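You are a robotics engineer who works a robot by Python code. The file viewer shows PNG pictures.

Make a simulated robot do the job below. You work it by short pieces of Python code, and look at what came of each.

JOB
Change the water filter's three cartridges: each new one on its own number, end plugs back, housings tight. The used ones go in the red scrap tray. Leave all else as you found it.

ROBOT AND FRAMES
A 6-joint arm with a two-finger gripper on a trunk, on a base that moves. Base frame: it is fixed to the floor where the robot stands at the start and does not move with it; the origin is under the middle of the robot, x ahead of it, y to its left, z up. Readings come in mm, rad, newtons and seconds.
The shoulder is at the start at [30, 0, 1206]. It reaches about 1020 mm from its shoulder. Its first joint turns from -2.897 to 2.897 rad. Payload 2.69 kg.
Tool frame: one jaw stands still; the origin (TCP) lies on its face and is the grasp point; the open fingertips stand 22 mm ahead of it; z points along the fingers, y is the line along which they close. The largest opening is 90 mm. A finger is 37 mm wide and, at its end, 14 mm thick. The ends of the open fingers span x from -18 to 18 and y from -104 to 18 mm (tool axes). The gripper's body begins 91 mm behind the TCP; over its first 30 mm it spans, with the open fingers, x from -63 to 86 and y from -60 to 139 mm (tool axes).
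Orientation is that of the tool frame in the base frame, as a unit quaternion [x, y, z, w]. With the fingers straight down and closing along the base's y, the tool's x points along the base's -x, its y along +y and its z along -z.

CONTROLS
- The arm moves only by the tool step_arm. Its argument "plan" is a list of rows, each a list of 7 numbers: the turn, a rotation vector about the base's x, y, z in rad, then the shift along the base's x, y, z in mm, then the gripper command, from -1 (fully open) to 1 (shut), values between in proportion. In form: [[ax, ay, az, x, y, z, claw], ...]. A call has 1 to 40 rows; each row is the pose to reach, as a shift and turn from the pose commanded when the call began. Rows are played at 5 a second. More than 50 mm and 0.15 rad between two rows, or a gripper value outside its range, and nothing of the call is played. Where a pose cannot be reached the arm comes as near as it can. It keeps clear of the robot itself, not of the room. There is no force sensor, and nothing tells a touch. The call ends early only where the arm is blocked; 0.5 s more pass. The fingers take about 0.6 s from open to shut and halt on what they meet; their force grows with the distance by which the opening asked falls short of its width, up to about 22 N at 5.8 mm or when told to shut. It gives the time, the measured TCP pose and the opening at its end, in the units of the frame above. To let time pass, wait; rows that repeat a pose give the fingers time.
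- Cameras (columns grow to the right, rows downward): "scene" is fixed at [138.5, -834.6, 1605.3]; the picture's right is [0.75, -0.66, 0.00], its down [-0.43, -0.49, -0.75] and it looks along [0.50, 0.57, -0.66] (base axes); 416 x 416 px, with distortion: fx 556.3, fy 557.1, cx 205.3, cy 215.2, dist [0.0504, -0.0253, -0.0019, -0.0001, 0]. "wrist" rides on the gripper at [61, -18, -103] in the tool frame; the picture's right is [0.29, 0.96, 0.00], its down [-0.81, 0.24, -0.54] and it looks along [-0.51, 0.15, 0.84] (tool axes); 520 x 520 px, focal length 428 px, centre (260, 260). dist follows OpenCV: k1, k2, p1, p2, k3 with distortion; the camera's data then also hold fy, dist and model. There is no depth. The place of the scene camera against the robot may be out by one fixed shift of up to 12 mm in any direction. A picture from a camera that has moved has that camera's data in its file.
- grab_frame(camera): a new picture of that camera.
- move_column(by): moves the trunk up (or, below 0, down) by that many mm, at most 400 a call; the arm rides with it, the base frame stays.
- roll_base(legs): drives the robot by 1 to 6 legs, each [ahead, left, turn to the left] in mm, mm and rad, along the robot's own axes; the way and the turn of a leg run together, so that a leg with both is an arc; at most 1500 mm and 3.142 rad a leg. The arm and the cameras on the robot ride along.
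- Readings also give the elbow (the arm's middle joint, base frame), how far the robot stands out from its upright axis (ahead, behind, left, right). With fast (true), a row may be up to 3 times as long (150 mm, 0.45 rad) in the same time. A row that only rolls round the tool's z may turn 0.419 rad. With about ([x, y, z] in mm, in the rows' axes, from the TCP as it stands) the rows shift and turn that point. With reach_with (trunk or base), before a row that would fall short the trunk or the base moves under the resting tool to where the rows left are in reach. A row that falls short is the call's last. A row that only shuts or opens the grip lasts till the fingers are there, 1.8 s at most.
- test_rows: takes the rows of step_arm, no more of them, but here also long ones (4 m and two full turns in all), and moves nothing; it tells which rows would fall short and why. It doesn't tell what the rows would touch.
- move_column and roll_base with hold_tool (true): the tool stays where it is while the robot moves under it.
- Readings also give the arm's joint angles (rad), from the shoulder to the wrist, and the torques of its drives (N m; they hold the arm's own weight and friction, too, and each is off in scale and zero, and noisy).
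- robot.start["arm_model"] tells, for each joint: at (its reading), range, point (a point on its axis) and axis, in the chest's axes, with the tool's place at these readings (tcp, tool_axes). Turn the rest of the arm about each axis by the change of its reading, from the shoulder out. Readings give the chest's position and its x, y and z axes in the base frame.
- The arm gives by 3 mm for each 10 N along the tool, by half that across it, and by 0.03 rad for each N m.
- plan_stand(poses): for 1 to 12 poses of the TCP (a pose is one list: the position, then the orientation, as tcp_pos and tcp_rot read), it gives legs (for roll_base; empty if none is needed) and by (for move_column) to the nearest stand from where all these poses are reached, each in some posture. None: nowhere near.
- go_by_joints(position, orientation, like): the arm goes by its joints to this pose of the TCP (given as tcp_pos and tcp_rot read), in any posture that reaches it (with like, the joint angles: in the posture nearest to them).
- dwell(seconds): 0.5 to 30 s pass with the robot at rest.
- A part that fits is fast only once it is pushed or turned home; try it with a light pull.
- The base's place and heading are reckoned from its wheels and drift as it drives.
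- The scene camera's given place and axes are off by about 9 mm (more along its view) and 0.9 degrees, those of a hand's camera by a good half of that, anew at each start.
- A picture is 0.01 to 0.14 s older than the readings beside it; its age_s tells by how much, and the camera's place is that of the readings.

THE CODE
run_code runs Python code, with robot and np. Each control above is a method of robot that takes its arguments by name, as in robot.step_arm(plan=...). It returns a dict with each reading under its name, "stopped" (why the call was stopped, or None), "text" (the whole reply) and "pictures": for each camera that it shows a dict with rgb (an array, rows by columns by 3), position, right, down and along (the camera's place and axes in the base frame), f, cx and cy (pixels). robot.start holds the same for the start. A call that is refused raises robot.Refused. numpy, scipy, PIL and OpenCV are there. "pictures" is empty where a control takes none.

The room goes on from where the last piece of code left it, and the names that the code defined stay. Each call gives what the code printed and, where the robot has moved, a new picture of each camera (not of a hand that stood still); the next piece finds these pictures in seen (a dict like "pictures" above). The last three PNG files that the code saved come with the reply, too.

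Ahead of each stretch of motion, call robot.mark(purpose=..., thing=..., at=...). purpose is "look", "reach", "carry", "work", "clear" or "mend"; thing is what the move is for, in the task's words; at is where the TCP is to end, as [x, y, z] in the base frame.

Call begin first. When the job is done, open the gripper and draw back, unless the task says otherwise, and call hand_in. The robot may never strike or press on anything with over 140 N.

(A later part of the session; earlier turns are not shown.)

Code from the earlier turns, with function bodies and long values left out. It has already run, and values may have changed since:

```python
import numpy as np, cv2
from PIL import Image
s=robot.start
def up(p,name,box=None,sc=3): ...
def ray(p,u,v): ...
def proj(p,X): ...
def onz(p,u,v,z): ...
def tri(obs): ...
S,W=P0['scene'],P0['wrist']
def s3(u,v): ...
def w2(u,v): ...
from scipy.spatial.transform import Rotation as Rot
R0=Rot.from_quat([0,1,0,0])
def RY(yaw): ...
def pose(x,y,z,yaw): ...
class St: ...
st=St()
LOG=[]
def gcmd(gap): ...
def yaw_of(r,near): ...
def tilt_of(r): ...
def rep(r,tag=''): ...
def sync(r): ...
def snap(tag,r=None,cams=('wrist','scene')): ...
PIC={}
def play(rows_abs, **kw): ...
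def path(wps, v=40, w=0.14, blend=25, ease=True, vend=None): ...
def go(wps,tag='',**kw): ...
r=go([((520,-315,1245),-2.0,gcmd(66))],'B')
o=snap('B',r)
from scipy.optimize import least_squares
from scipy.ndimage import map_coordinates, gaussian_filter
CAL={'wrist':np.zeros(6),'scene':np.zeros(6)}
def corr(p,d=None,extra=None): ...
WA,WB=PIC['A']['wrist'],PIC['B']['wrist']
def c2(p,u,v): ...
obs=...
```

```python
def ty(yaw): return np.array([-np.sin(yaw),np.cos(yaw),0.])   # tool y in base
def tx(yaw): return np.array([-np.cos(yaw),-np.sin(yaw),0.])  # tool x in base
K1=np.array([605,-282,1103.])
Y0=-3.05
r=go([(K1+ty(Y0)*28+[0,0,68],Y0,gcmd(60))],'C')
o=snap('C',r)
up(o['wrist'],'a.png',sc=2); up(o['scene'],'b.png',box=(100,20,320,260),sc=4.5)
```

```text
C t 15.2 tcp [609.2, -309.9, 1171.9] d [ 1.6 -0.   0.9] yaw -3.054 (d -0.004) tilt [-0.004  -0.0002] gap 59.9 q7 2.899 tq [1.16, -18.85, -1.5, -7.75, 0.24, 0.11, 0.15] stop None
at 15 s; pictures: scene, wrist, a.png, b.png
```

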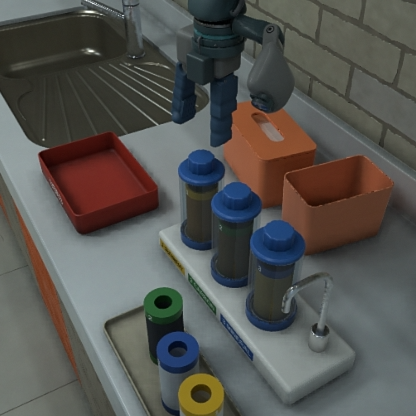

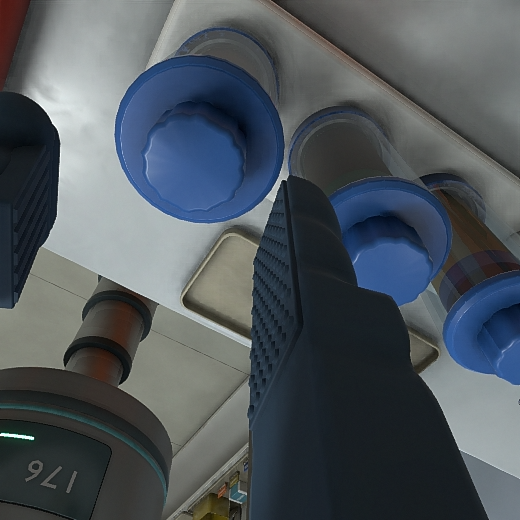

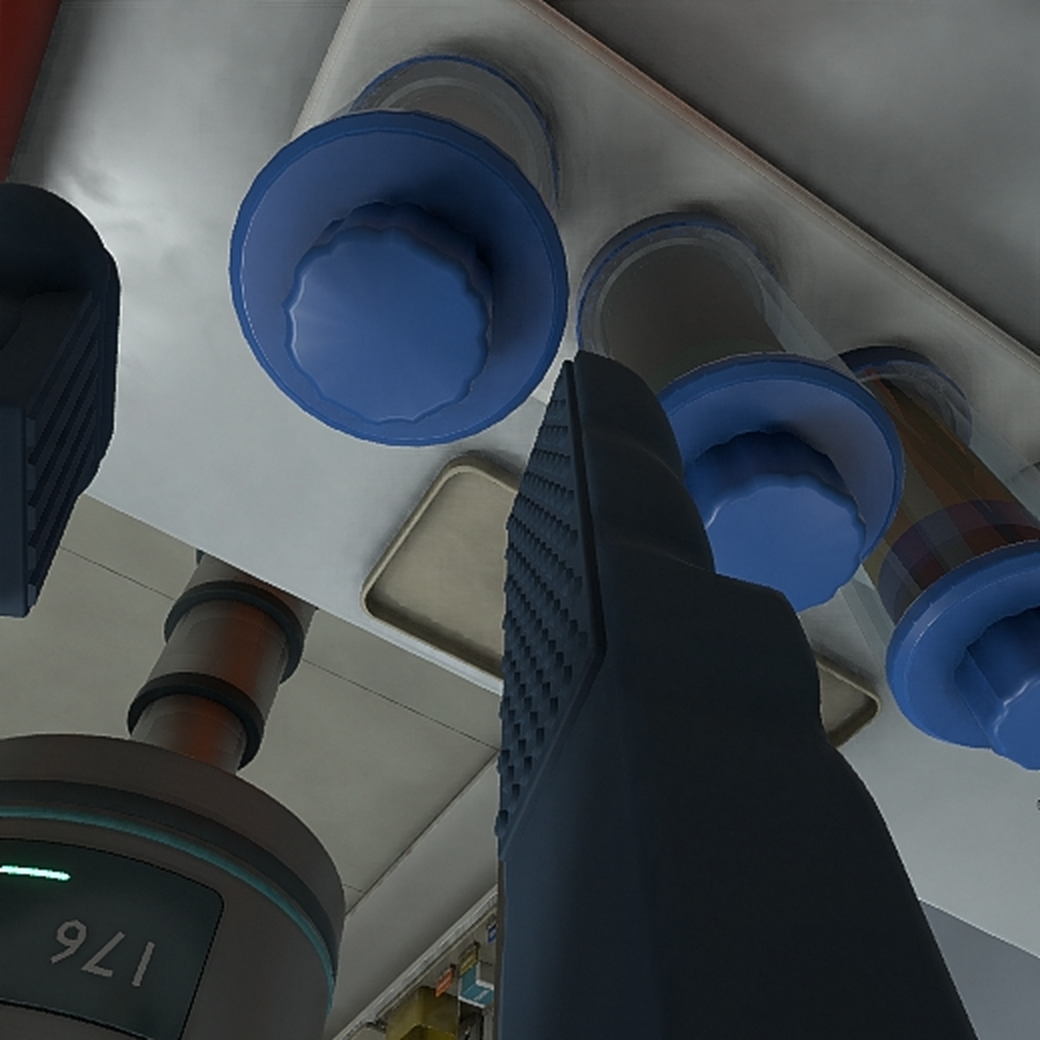

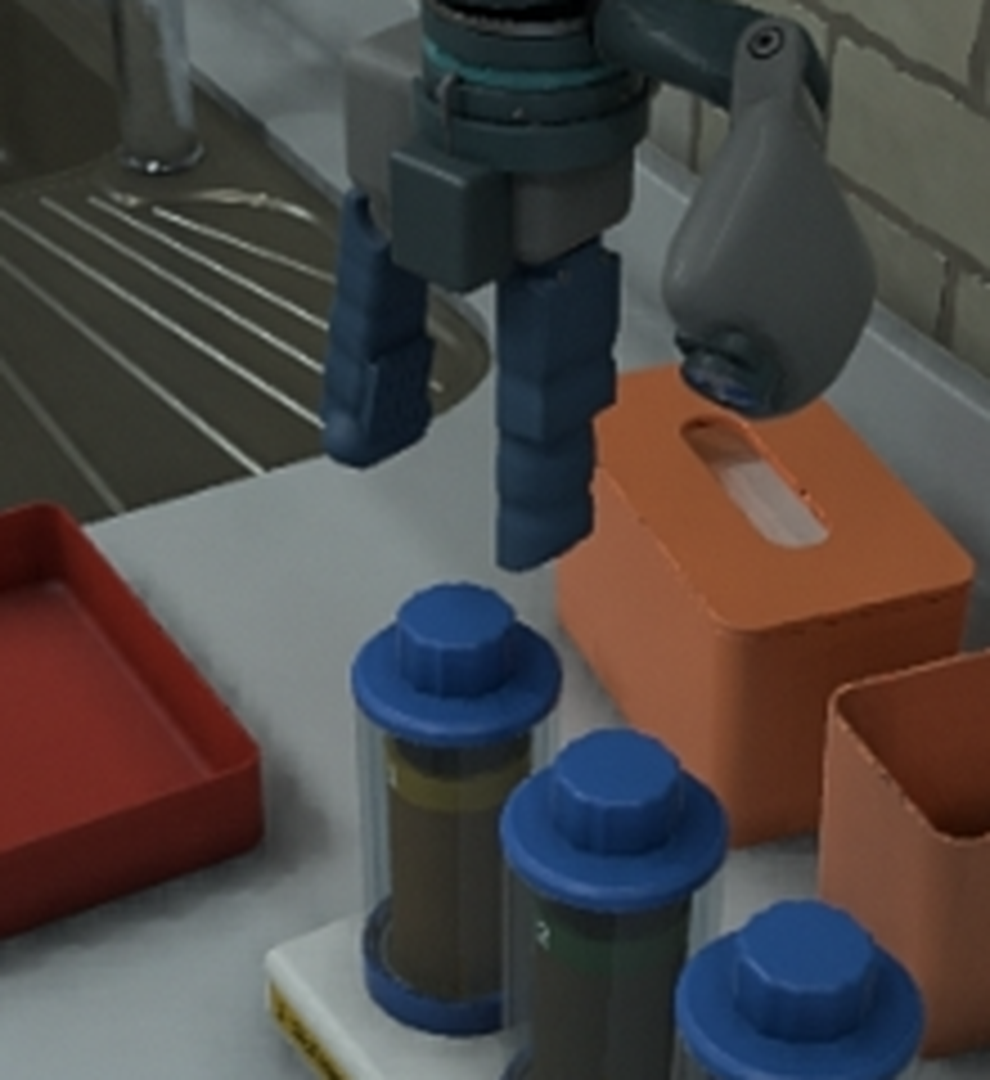

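```python
from PIL import ImageDraw
FING=np.array([(570,355),(585,345),(630,355),(670,400),(690,480),(720,565),(790,590),(825,680),(830,740),(885,820),(985,1040),(492,1040),(490,820),(500,520),(530,440)])/2.
FM=np.zeros((520,520),np.uint8);cv2.fillPoly(FM,[FING.astype(np.int32)],1);FM=cv2.dilate(FM,np.ones((5,5),np.uint8))
def circ(c,r,th): return np.stack([c[0]+r*np.cos(th),c[1]+r*np.sin(th),np.full_like(th,c[2])],1)
def edges(p,q,c,r,th,srch=3.0,minG=4.0,mask=True):
    # p raw picture, q corrected camera
    if '_f' not in p: p['_f']=gaussian_filter(p['rgb'].astype(float),(0.6,0.6,0))
    im=p['_f'];H,Wd=im.shape[:2]
    uv=proj(q,circ(c,r,th));t=proj(q,circ(c,r,th+1e-3))-uv;t/=np.linalg.norm(t,axis=1)[:,None]
    n=np.stack([t[:,1],-t[:,0]],1)
    ks=np.arange(-srch-.5,srch+.51,0.25)
    out=[]
    for i in range(len(th)):
        u,v=uv[i]
        if not(5<u<Wd-6 and 5<v<H-6): continue
        if mask and p['cam']=='wrist' and FM[int(v),int(u)]: continue
        pr=0
        for a in(-1,0,1):
            xs=u+ks*n[i,0]+a*t[i,0];ys=v+ks*n[i,1]+a*t[i,1]
            pr=pr+np.stack([map_coordinates(im[...,ch],[ys,xs],order=1,mode='nearest') for ch in range(3)],1)/3
        g=np.linalg.norm(pr[4:]-pr[:-4],axis=1);kk=ks[2:-2]
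        j=int(np.argmax(g))
        if g[j]<minG or j==0 or j==len(g)-1: continue
        lo,hi=max(0,j-4),min(len(g),j+5);w=np.maximum(g[lo:hi]-0.6*g[j],0)
        k=(kk[lo:hi]*w).sum()/w.sum()
        out.append((th[i],*(uv[i]+k*n[i]),*n[i],g[j]))
    return np.array(out).reshape(-1,6)
def overlay(p,q,circs,name,box=None,sc=3,pts=None):
    im=Image.fromarray(p['rgb']);box=box or (0,0,im.width,im.height)
    im=im.crop(box);im=im.resize((int(im.width*sc),int(im.height*sc)),Image.BICUBIC);d=ImageDraw.Draw(im)
    th=np.linspace(0,2*np.pi,60)
    f=lambda uv:((uv[0]+.5-box[0])*sc,(uv[1]+.5-box[1])*sc)
    for c,r in circs:
        for a in proj(q,circ(c,r,th)):
            x,y=f(a);d.ellipse([x-1,y-1,x+1,y+1],fill=(255,0,0))
    if pts is not None:
        for a in pts:
            x,y=f(a);d.ellipse([x-1.5,y-1.5,x+1.5,y+1.5],fill=(0,255,0))
    if name: im.save(name)
    return im
WC=PIC['C']['wrist']
obs={'y':[s3(603,1180),c2(WA,353,421),c2(WB,299,699)],
'b':[s3(533,1046),c2(WA,501,373),c2(WB,298,593)],
'g':[s3(490,906),c2(WA,689,339),c2(WB,327,450)],
'k2':[s3(712,573),c2(WA,987,698),c2(WB,764,433),c2(WC,783,549)],
'k1':[s3(604,473),c2(WB,838,74),c2(WC,388,329)]}
keys=list(obs)
def res(x):
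    dw,ds=x[:6],x[6:12];R=[dw[:3]/0.006,dw[3:]/3.0,ds[:3]/0.01,ds[3:]/8.]
    for i,k in enumerate(keys):
        X=np.r_[x[14+2*i:16+2*i],x[12] if k[0]!='k' else x[13]]
        for p,u,v in obs[k]:
            q=corr(p,ds if 'dist' in p else dw)
            R.append((proj(q,X)[0]-[u,v])/1.0)
    return np.concatenate(R)
S['cam']='scene';W['cam']='wrist'
x0=np.r_[np.zeros(12),1015,1103,np.concatenate([tri(obs[k])[0][:2] for k in keys])]
o=least_squares(res,x0);x=o.x
np.set_printoptions(suppress=True,precision=3,linewidth=160)
print(x[:6],x[6:12],x[12:]);print(o.fun[12:].round(1))
CAL['wrist'],CAL['scene']=x[:6],x[6:12]
for nm,pp,pts,z in (('y',WA,[(293,410),(415,425)],x[12]),('yh',WA,[(326,420),(381,422)],x[12]),('k1',WC,[(286,320),(490,335)],x[13]),('cap',WC,[(231,265),(568,292)],x[13]-25)):
    a,b=[onz(corr(pp),u/2-.25,v/2-.25,z) for u,v in pts];print(nm,np.linalg.norm(a-b))
print('k3',onz(corr(S),837/3-.33,690/3-.33,x[13]))
```

```text
[-0.004 -0.001  0.001 -1.384 -0.912  0.106] [ 0.006 -0.006  0.003 -4.386 -3.786 -0.977] [1021.572 1110.605  367.81  -551.191  386.601 -484.055  419.77  -410.895  584.838 -381.157  601.551 -281.509]
[ 0.  -0.  -0.3  0.4 -0.3 -0.7  0.   0.  -0.2 -0.   0.1 -0.3 -0.2 -0.1  0.   0.4 -0.3  0.   0.1  0.3  0.9  0.4 -0.5  2.2 -0.9 -1.  -0.1 -0.3 -0.3 -1.5  1.3
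  0.4]
y 53.501366716481165
yh 24.217238615758074
k1 40.4398235549298
cap 74.62867683002636
k3 [ 568.937 -478.066 1110.605]
at 15 s; pictures: none, as the robot has not moved
```

```python
def occluded(o,X,cyls,m=1.2):
    occ=np.zeros(len(X),bool)
    ts=np.linspace(0.0,1,120)[1:]**2*0.7
    Pp=X[:,None,:]+(o-X)[:,None,:]*ts[None,:,None]
    for (cx,cy,r,z0,z1) in cyls:
        ins=((Pp[...,0]-cx)**2+(Pp[...,1]-cy)**2<(r-m)**2)&(Pp[...,2]>z0+0.5)&(Pp[...,2]<z1-0.5)
        occ|=ins.any(1)
    return occ
M=dict(zc=1021.5,rc=26.5,rh=12.,zk=1110.5,rk=20.3,zcap=1084.,rcap=37.5,zr=945.,rr=37.5,
 yx=367.8,yy=-551.2,bx=386.6,by=-484.,gx=419.8,gy=-410.9,x1=601.5,y1=-281.5,x2=584.8,y2=-381.2,x3=568.3,y3=-480.)
def model(M):
    C={};cy=[]
    for k in 'ybg':
        C[k+'o']=((M[k+'x'],M[k+'y'],M['zc']),M['rc']);C[k+'h']=((M[k+'x'],M[k+'y'],M['zc']),M['rh'])
        cy.append((M[k+'x'],M[k+'y'],M['rc'],905,M['zc']))
    for k in '123':
        xy=(M['x'+k],M['y'+k])
        C['k'+k]=((*xy,M['zk']),M['rk']);C['c'+k]=((*xy,M['zcap']),M['rcap']);C['r'+k]=((*xy,M['zr']),M['rr'])
        cy+= [(*xy,M['rk']+1,M['zcap'],M['zk']),(*xy,M['rcap'],M['zcap']-3,M['zcap']+3),(*xy,34,M['zr'],M['zcap'])]
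    return C,cy
C,cy=model(M)
ims=[overlay(PIC[t]['wrist'],corr(PIC[t]['wrist']),C.values(),None,sc=2) for t in 'ABC']
ims[1].save('a.png');ims[2].save('b.png')
overlay(S,corr(S),C.values(),'c.png',box=(130,135,330,416),sc=4.5)
```

```text
at 15 s; pictures: a.png, b.png, c.png
```

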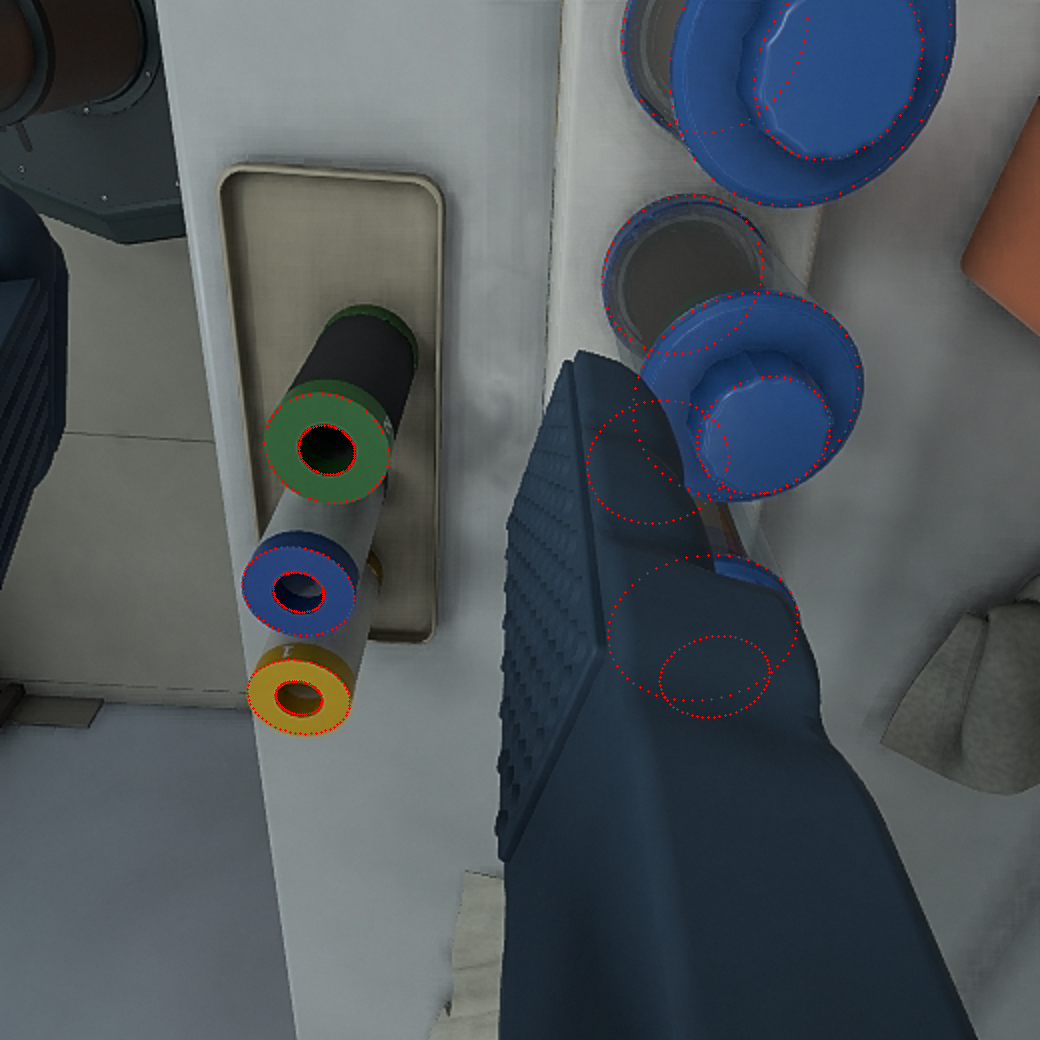

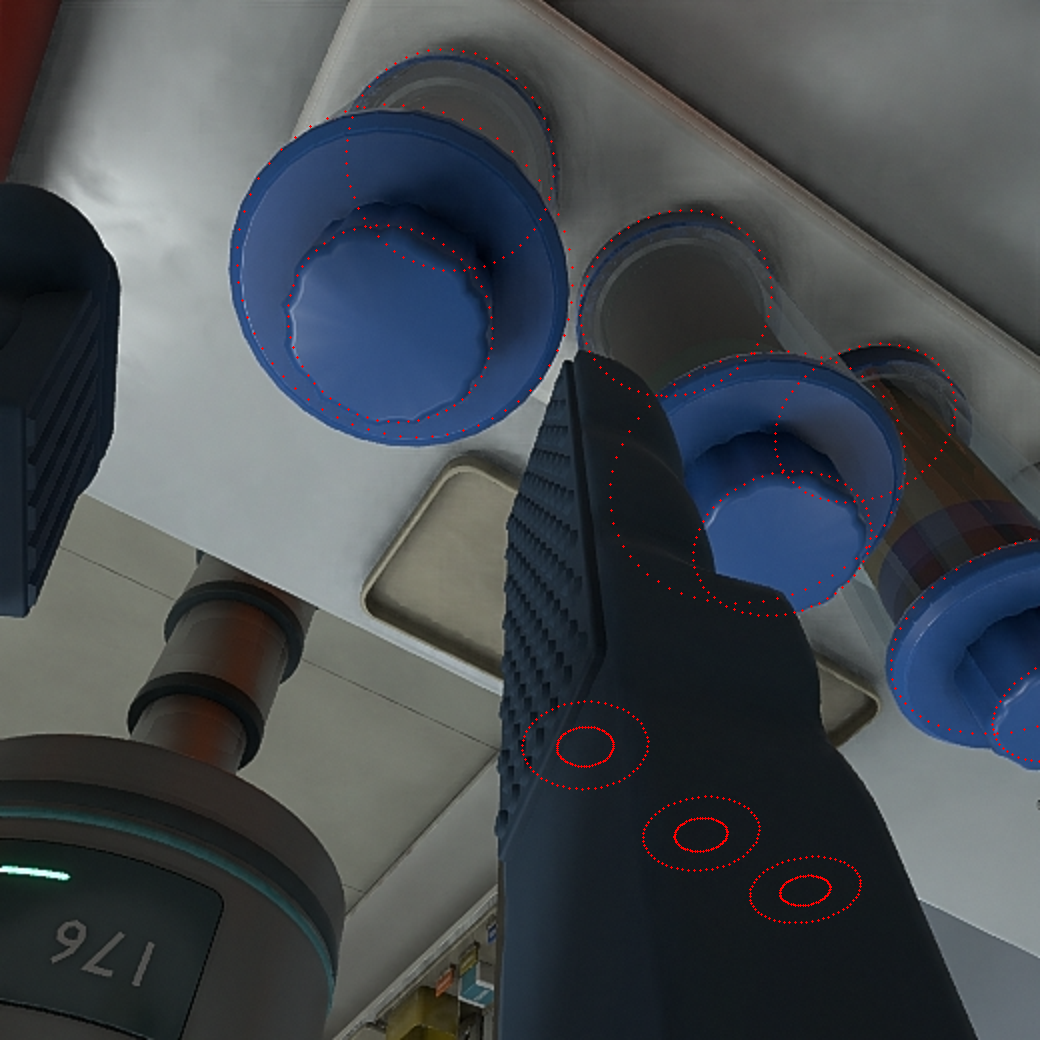

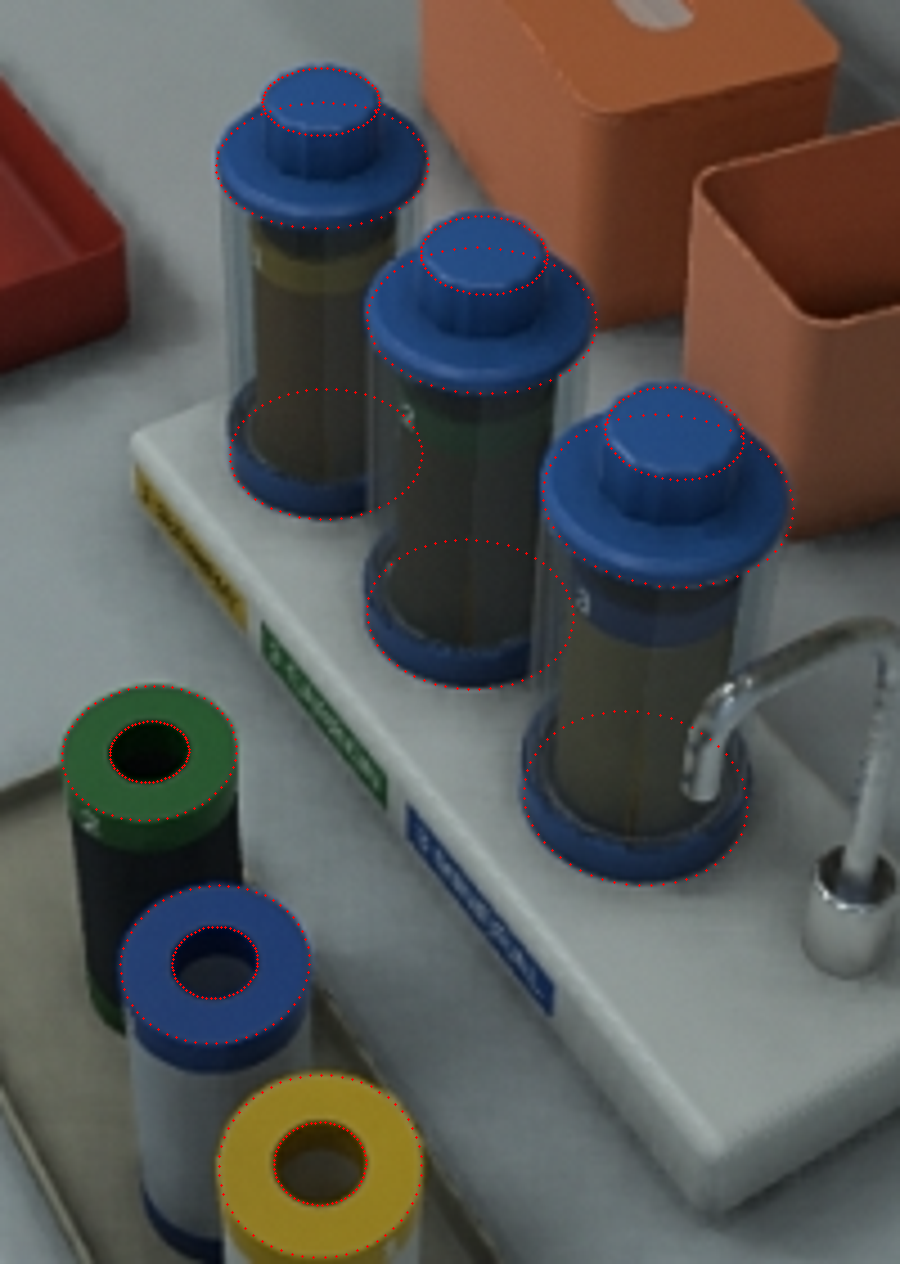

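```python
M.update(zcl=1083.,zch=1087.)
M.pop('zcap')
def model(M):
    C={};cy=[]
    for k in 'ybg':
        C[k+'o']=((M[k+'x'],M[k+'y'],M['zc']),M['rc'],'all');C[k+'h']=((M[k+'x'],M[k+'y'],M['zc']),M['rh'],'all')
        cy.append((M[k+'x'],M[k+'y'],M['rc'],905,M['zc']))
    for k in '123':
        xy=(M['x'+k],M['y'+k])
        C['k'+k]=((*xy,M['zk']),M['rk'],'far');C['cl'+k]=((*xy,M['zcl']),M['rcap'],'near');C['ch'+k]=((*xy,M['zch']),M['rcap'],'far');C['r'+k]=((*xy,M['zr']),M['rr'],'near')
        cy+= [(*xy,M['rk']+2.5,M['zcl'],M['zk']),(*xy,M['rcap'],M['zcl'],M['zch']),(*xy,34,M['zr'],M['zcl'])]
    return C,cy
def arc(q,c,r,kind,n=72):
    th=np.arange(n)*2*np.pi/n
    d=q['position'][:2]-np.array(c[:2]);D=np.linalg.norm(d)
    cs=(np.cos(th)*d[0]+np.sin(th)*d[1])
    if kind=='near': th=th[cs>r+0.1*D]
    if kind=='far': th=th[cs<r-0.1*D]
    return th
def bundle(views,M,free,model,use=None,iters=(3,2,1.5),calfree=True,sig=0.7,verbose=True,pri=None,psig=0.8):
    M=dict(M);nv=len(views)
    x=np.r_[CAL['wrist'],CAL['scene'],[M[k] for k in free],np.zeros(6*nv)]
    nf=len(free)
    def cam(x,i):
        p=views[i];e=x[12+nf+6*i:18+nf+6*i]
        if p['cam']=='scene': return corr(p,x[6:12])
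        return corr(p,x[:6]+np.r_[e[:3],0,0,0],e[3:])
    for sr in iters:
        C,cy=model(M);D=[]
        for i,p in enumerate(views):
            q=cam(x,i)
            for k,(c,r,kind) in C.items():
                if use is not None and not use(p,k): continue
                if (np.array(c)-q['position'])@q['along']<40: continue
                th=arc(q,c,r,kind)
                if len(th)==0: continue
                th=th[~occluded(q['position'],circ(c,r,th),cy)]
                if len(th)==0: continue
                e=edges(p,q,c,r,th,srch=sr)
                if len(e)>4: D.append((i,k,e))
        def res(x):
            Mm=dict(M);Mm.update(zip(free,x[12:12+nf]));C,_=model(Mm)
            qs=[cam(x,i) for i in range(nv)];R=[]
            for i,k,e in D:
                c,r,_=C[k];d=((proj(qs[i],circ(c,r,e[:,0]))-e[:,1:3])*e[:,3:5]).sum(1)/sig
                R.append(0.5*np.sign(d)*np.sqrt(np.log1p(d*d)))
            if calfree: R+=[x[:3]/0.006,x[3:6]/3.5,x[6:9]/0.01,x[9:12]/9.]
            else: R+=[(x[:12]-np.r_[CAL['wrist'],CAL['scene']])/np.array(([1e-6]*3+[1e-3]*3)*2)]
            R.append(x[12+nf:]/np.tile([0.0012]*3+[psig]*3,nv))
            if pri: R.append(np.array([(Mm[k]-a)/b for k,(a,b) in pri.items()]))
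            return np.concatenate(R)
        o=least_squares(res,x,x_scale=np.r_[([.002]*3+[1]*3)*2,np.ones(nf),np.tile([.002]*3+[1]*3,nv)],max_nfev=25);x=o.x
        M.update(zip(free,x[12:12+nf]))
    sd=np.sqrt(np.diag(np.linalg.pinv(o.jac.T@o.jac)))
    if verbose:
        if calfree: print('wrist',x[:6].round(4),sd[:6].round(4));print('scene',x[6:12].round(4),sd[6:12].round(4))
        print({k:(round(M[k],1),round(sd[12+j],1)) for j,k in enumerate(free)})
        C,_=model(M)
        for i,p in enumerate(views):
            q=cam(x,i);s_=''
            for j,k,e in D:
                if j==i:
                    c,r,_k=C[k];d=((proj(q,circ(c,r,e[:,0]))-e[:,1:3])*e[:,3:5]).sum(1);s_+=' %s:%d/%.2f'%(k,len(e),np.median(abs(d)))
            print(p['tag'],p['cam'],x[15+nf+6*i:18+nf+6*i].round(1),s_)
    return M,x,[cam(x,i) for i in range(nv)],D
S['tag']='0'
views=[WA,WB,WC,S]
M1,x,qs,D=bundle(views,M,list(M),model)
```

```text
wrist [ 0.003 -0.003 -0.002 -0.383  0.622  1.161] [0.002 0.003 0.004 1.244 2.291 2.853]
scene [ 0.003 -0.008  0.003 -2.771 -5.712  0.06 ] [0.003 0.004 0.004 3.05  3.328 4.583]
{'zc': (np.float64(1020.8), np.float64(4.1)), 'rc': (np.float64(26.9), np.float64(0.2)), 'rh': (np.float64(12.3), np.float64(0.1)), 'zk': (np.float64(1111.6), np.float64(3.8)), 'rk': (np.float64(19.6), np.float64(0.2)), 'rcap': (np.float64(37.1), np.float64(0.3)), 'zr': (np.float64(945.4), np.float64(4.5)), 'rr': (np.float64(38.4), np.float64(0.4)), 'yx': (np.float64(368.3), np.float64(1.3)), 'yy': (np.float64(-550.5), np.float64(1.2)), 'bx': (np.float64(386.7), np.float64(1.2)), 'by': (np.float64(-483.5), np.float64(0.9)), 'gx': (np.float64(419.8), np.float64(1.0)), 'gy': (np.float64(-410.4), np.float64(0.8)), 'x1': (np.float64(600.9), np.float64(1.1)), 'y1': (np.float64(-281.6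), np.float64(1.4)), 'x2': (np.float64(584.3), np.float64(0.9)), 'y2': (np.float64(-380.2), np.float64(0.9)), 'x3': (np.float64(567.7), np.float64(0.8)), 'y3': (np.float64(-478.6), np.float64(0.8)), 'zcl': (np.float64(1082.5), np.float64(3.9)), 'zch': (np.float64(1088.1), np.float64(3.9))}
A wrist [0.2 0.2 1. ]  yo:72/0.14 yh:72/0.04 bo:56/0.08 bh:72/0.07 go:55/0.11 gh:72/0.09 r1:21/0.09 k2:24/0.28 cl2:29/0.21 ch2:11/0.38 r2:30/0.06 r3:10/0.19
B wrist [-0.4 -0.2 -0.7]  yo:71/0.10 yh:72/0.11 bo:71/0.08 bh:72/0.06 go:69/0.12 gh:72/0.05 k1:24/0.43 cl1:11/0.52 ch1:29/0.08 r1:11/0.24 k2:25/0.44 cl2:20/0.33 ch2:29/0.22 r2:26/0.19 cl3:8/0.23
C wrist [ 0.2 -0.  -0.4]  k1:26/0.72 cl1:18/0.50 ch1:47/0.12 r1:8/0.43 k2:17/0.74 cl2:13/0.52 ch2:15/0.15 r2:21/0.07 k3:6/0.35 cl3:21/0.14 ch3:11/0.18 r3:14/0.07
0 scene [0. 0. 0.]  yo:56/0.08 yh:72/0.04 bo:70/0.07 bh:72/0.06 go:67/0.10 gh:72/0.10 k1:35/0.11 cl1:28/0.13 ch1:20/0.23 r1:23/0.07 k2:35/0.18 cl2:29/0.12 ch2:20/0.27 r2:26/0.06 k3:33/0.20 cl3:27/0.29 ch3:21/0.26 r3:32/0.06
at 15 s; pictures: none, as the robot has not moved
```

```python
M=M1;CAL['wrist'],CAL['scene']=x[:6].copy(),x[6:12].copy()
def toolpts(p,pts): return p['tcp']+np.array(pts,float)@Rot.from_quat(p['rot']).as_matrix().T
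FP=[(xx,0,22) for xx in np.linspace(-18.5,18.5,9)]+[(sx*18.5,0,z) for sx in(-1,1) for z in np.arange(-28,22,5)]
ims=[]
for t,box in (('A',(55,150,125,230)),('B',(145,60,215,140)),('C',(190,80,260,160))):
    p=PIC[t]['scene'];ims.append(overlay(p,corr(p),[],None,box=box,sc=7,pts=proj(corr(p),toolpts(p,FP))))
Image.fromarray(np.hstack([np.array(i) for i in ims])).save('a.png')
p=dict(WB);p['rgb']=np.clip((WB['rgb']/255.)**0.6*255,0,255).astype(np.uint8)
overlay(p,qs[1],[],'b.png',box=(220,160,380,460),sc=4,pts=proj(qs[1],toolpts(WB,FP)))
```

```text
at 15 s; pictures: a.png, b.png
```

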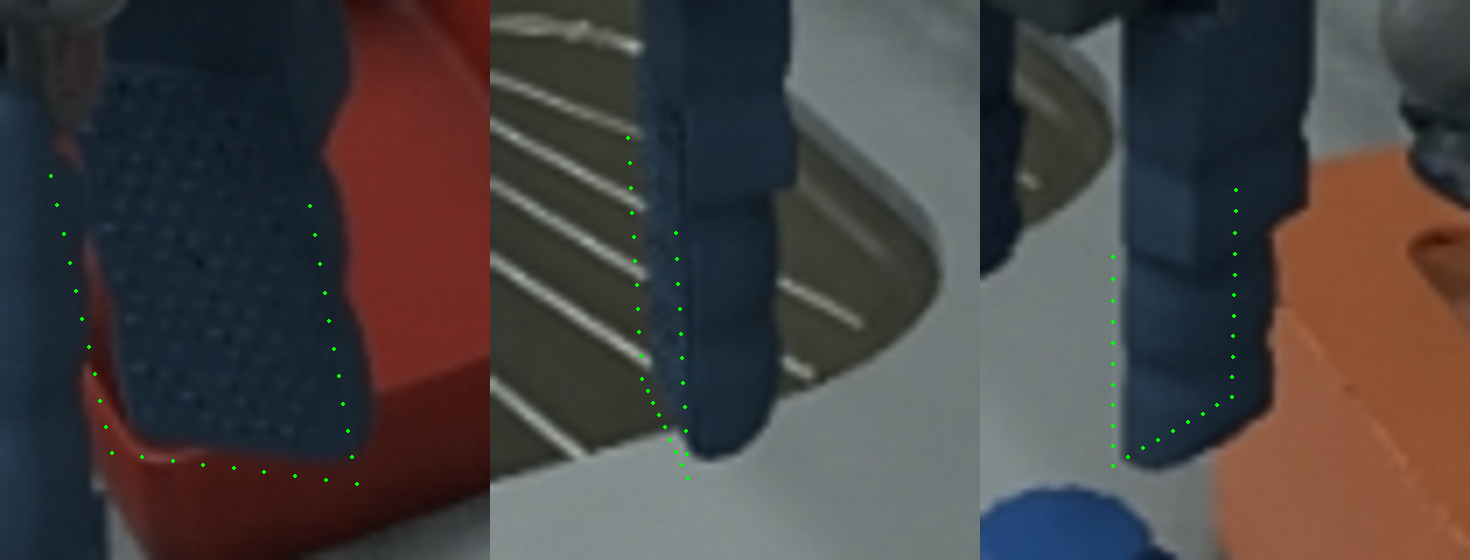

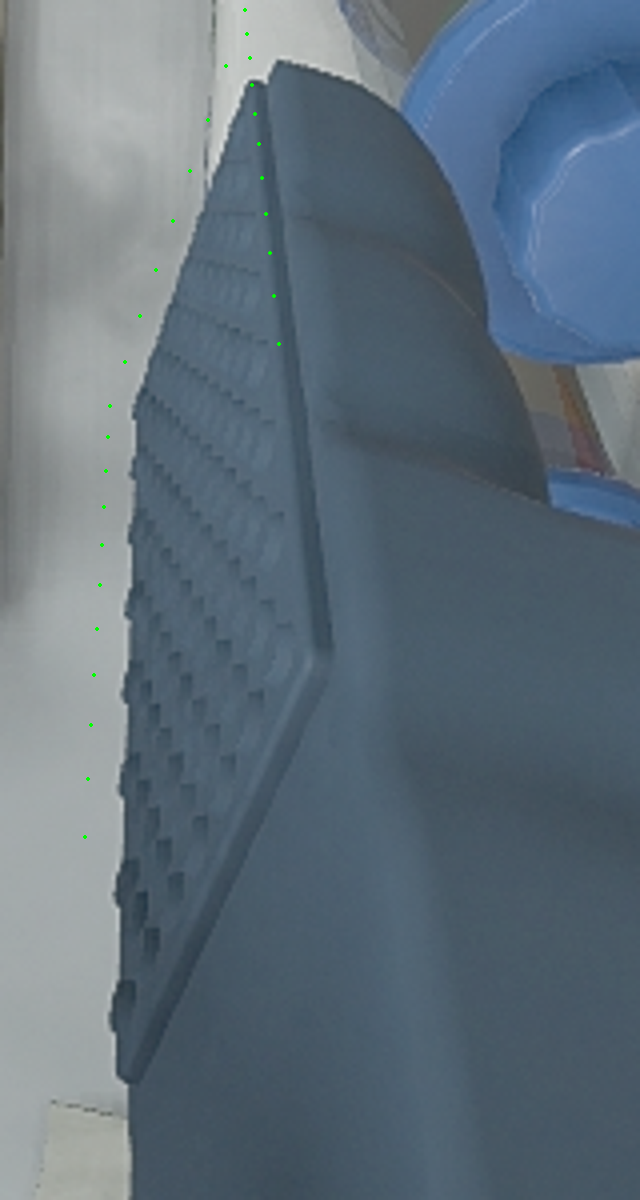

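```python
def camtool(p):
    Rm=Rot.from_quat(p['rot']).as_matrix()
    return Rm.T@(p['position']-p['tcp']),Rm.T@p['right'],Rm.T@p['down'],Rm.T@p['along']
ct=[camtool(PIC[t]['wrist']) for t in '0ABC']
print([c[0].round(1) for c in ct])
def toolcam():
    ct=[camtool(l['wrist']) for l in LOG if 'wrist' in l]
    a=[np.mean([c[i] for c in ct],0) for i in range(4)]
    return dict(cam='wrist',position=a[0],right=a[1],down=a[2],along=a[3],f=428.5,cx=260.,cy=260.)
TC=corr(toolcam());print(TC['position'])
cs=np.array([(282.5,180.5),(253.7,261.2),(298.7,322.5),(250,428.7)])-.4
def rs(v):
    w,y0,z1,z2=v
    return (proj(TC,[(w,y0,z1),(-w,y0,z1),(w,y0,z2),(-w,y0,z2)])-cs).ravel()
o=least_squares(rs,[17,1,18,-45]);print(o.x,o.fun)
```

```text
[array([  60.1,  -17.1, -103.2]), array([  59.8,  -18.8, -102. ]), array([  60.5,  -17.8, -104.8]), array([  59.9,  -19.7, -103.4])]
[  58.859  -18.783 -102.763]
[ 14.877   0.911  17.58  -46.743] [ 0.544 -0.137  1.045  0.094 -0.609 -0.046 -0.286  0.093]
at 15 s; pictures: none, as the robot has not moved
```

```python
def bright(p,g=0.55):
    q=dict(p);q['rgb']=np.clip((p['rgb']/255.)**g*255,0,255).astype(np.uint8);return q
pts=[(xx,-60,z) for xx in(-15,15) for z in np.arange(-20,26,5)]
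overlay(bright(WC),TC,[],'a.png',box=(0,60,160,340),sc=4,pts=proj(TC,pts))
ims=[]
for t,box,g in (('B',(80,60,150,140),66),('C',(150,60,220,140),60),('A',(15,210,85,290),75)):
    p=PIC[t]['scene'];pts=[(xx,-g,z) for xx in(-18,18) for z in np.arange(-18,26,5)]
    ims.append(overlay(bright(p,.7),corr(p),[],None,box=box,sc=7,pts=proj(corr(p),toolpts(p,pts))))
Image.fromarray(np.hstack([np.array(i) for i in ims])).save('b.png')
```

```text
at 15 s; pictures: a.png, b.png
```

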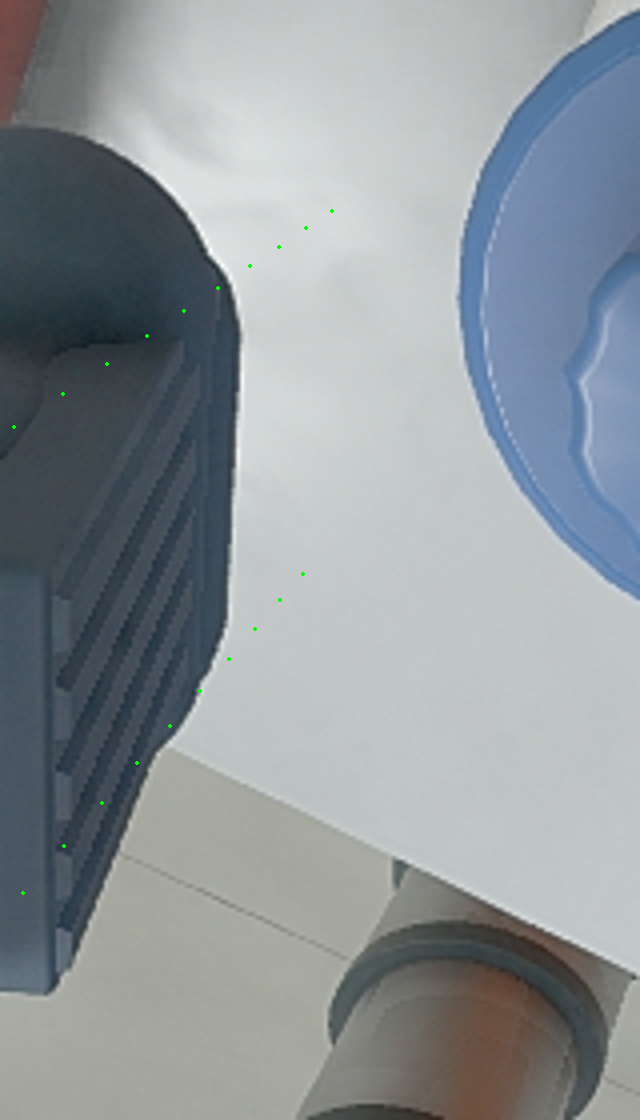

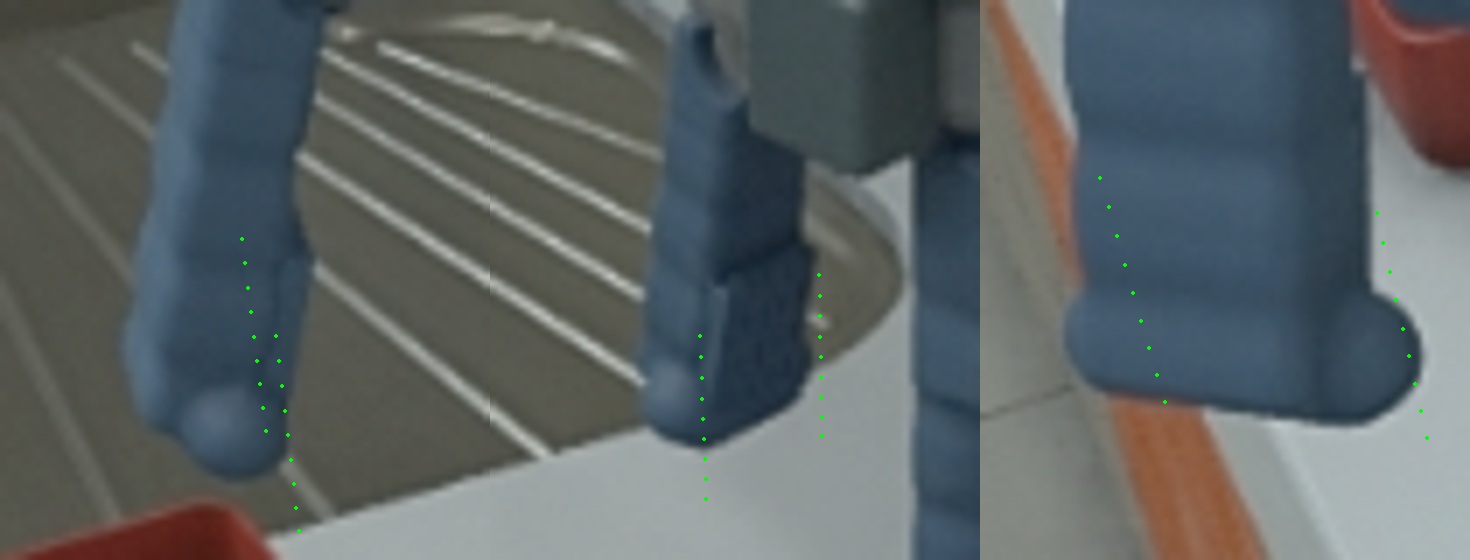

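```python
def toolray(p,u,v):
    o,d=ray(corr(p),u,v);Rm=Rot.from_quat(p['rot']).as_matrix();return Rm.T@(o-p['tcp']),Rm.T@d
for t,u,v in (('B',112.6,120.6),('A',68.4,260.6),('B',322/2.5-.3,132/2.5-.3)):
    o,d=toolray(PIC[t]['scene'],u,v)
    print(t,PIC[t]['scene']['gap'],[ (o+d*(xx-o[0])/d[0]).round(1) for xx in(-10,-14,-18)])
o,d=ray(TC,4,144);print([(o+d*(xx-o[0])/d[0]).round(1) for xx in(10,14,18)])
for nm,(u,v) in dict(padtip=(182/4,345/4+60),padtop=(50/4,570/4+60)).items():
    o,d=ray(TC,u,v);print(nm,[(o+d*(xx-o[0])/d[0]).round(1) for xx in(12,15,18)])
o,d=ray(TC,55/4,990/4+60);print('padtop far',[(o+d*(xx-o[0])/d[0]).round(1) for xx in(-12,-15,-18)])
up(bright(PIC['B']['scene'],.7),'a.png',box=(85,0,205,140),sc=8)
```

```text
B 66.1 [array([-10. , -74.9,   3.5]), array([-14. , -75.3,   1.2]), array([-18. , -75.7,  -1.2])]
A 75.1 [array([-10. , -73.6,  10.1]), array([-14. , -80.4,   2.5]), array([-18. , -87.3,  -5.1])]
B 66.1 [array([-10. , -46.4, -82.4]), array([-14. , -46.9, -84.2]), array([-18. , -47.5, -86. ])]
[array([ 10. , -70. ,   0.8]), array([ 14. , -65.8,  -7.7]), array([ 18. , -61.6, -16.2])]
padtip [array([ 12. , -60.6,   1.6]), array([ 15. , -57.9,  -5. ]), array([ 18. , -55.2, -11.7])]
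padtop [array([ 12. , -54.6, -27.6]), array([ 15. , -52.3, -32.5]), array([ 18. , -50. , -37.3])]
padtop far [array([-12. , -53.1, -30.4]), array([-15. , -54.6, -27.4]), array([-18. , -56.1, -24.3])]
at 15 s; pictures: a.png
```

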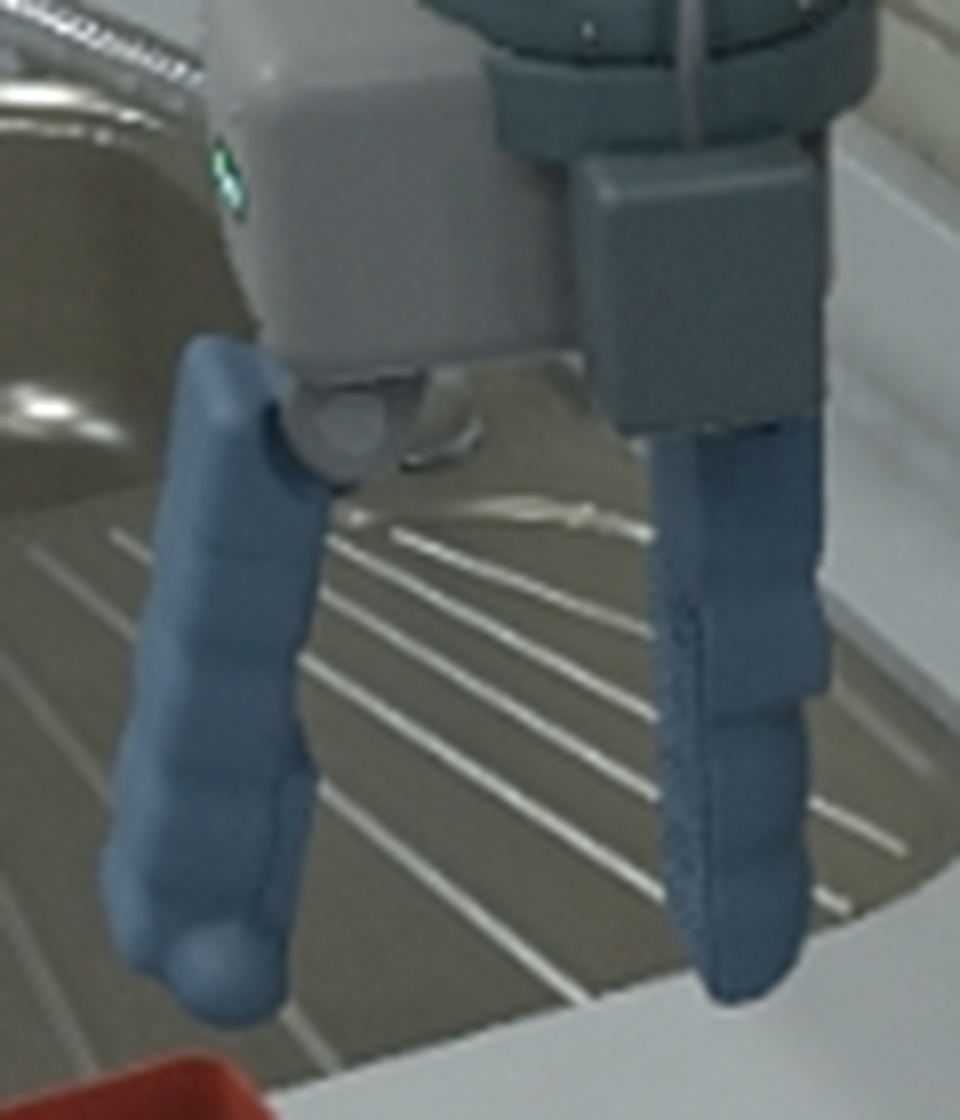

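```python
def hit_cyl(q,u,v,c,r):
    o,d=ray(q,u,v);a=d[:2]@d[:2];w=o[:2]-c;b=2*w@d[:2];cc=w@w-r*r
    t=(-b-np.sqrt(b*b-4*a*cc))/(2*a);return o+t*d
SEAT={k:np.array([M['x%d'%k],M['y%d'%k]]) for k in(1,2,3)}
print('knob foot',hit_cyl(qs[2],400/2-.25,203/2-.25,SEAT[1],20.7),hit_cyl(qs[3],150+305/6-.4,135+240/6-.4,SEAT[1],20.7),hit_cyl(qs[3],150+515/6-.4,135+448/6-.4,SEAT[2],20.7))
print('cap top edge',hit_cyl(qs[2],400/2-.25,133/2-.25,SEAT[1],35.5))
def at(c,z,yaw,r,dx=0.): return np.r_[c[:2],z]+ty(yaw)*r-tx(yaw)*dx
r=go([(at(SEAT[1],1135,Y0,25),Y0,gcmd(56)),(at(SEAT[1],1113,Y0,23.5),Y0,gcmd(54))],'D',v=25)
o=snap('D',r)
up(bright(o['wrist'],.8),'a.png',box=(0,60,400,400),sc=3); up(bright(o['scene'],.7),'b.png',box=(160,100,260,200),sc=10)
```

```text
knob foot [ 620.743 -275.894 1092.188] [ 586.683 -296.717 1091.616] [ 569.298 -394.39  1092.749]
cap top edge [ 635.211 -272.697 1102.662]
D t 16.9 tcp [602.6, -301.9, 1112.6] d [-0.4  3.1 -0.4] yaw -3.052 (d -0.002) tilt [-0.004 -0.002] gap 54.3 q7 2.913 tq [0.69, -18.69, -2.06, -6.68, 0.16, 0.01, 0.2] stop None
at 17 s; pictures: scene, wrist, a.png, b.png
```

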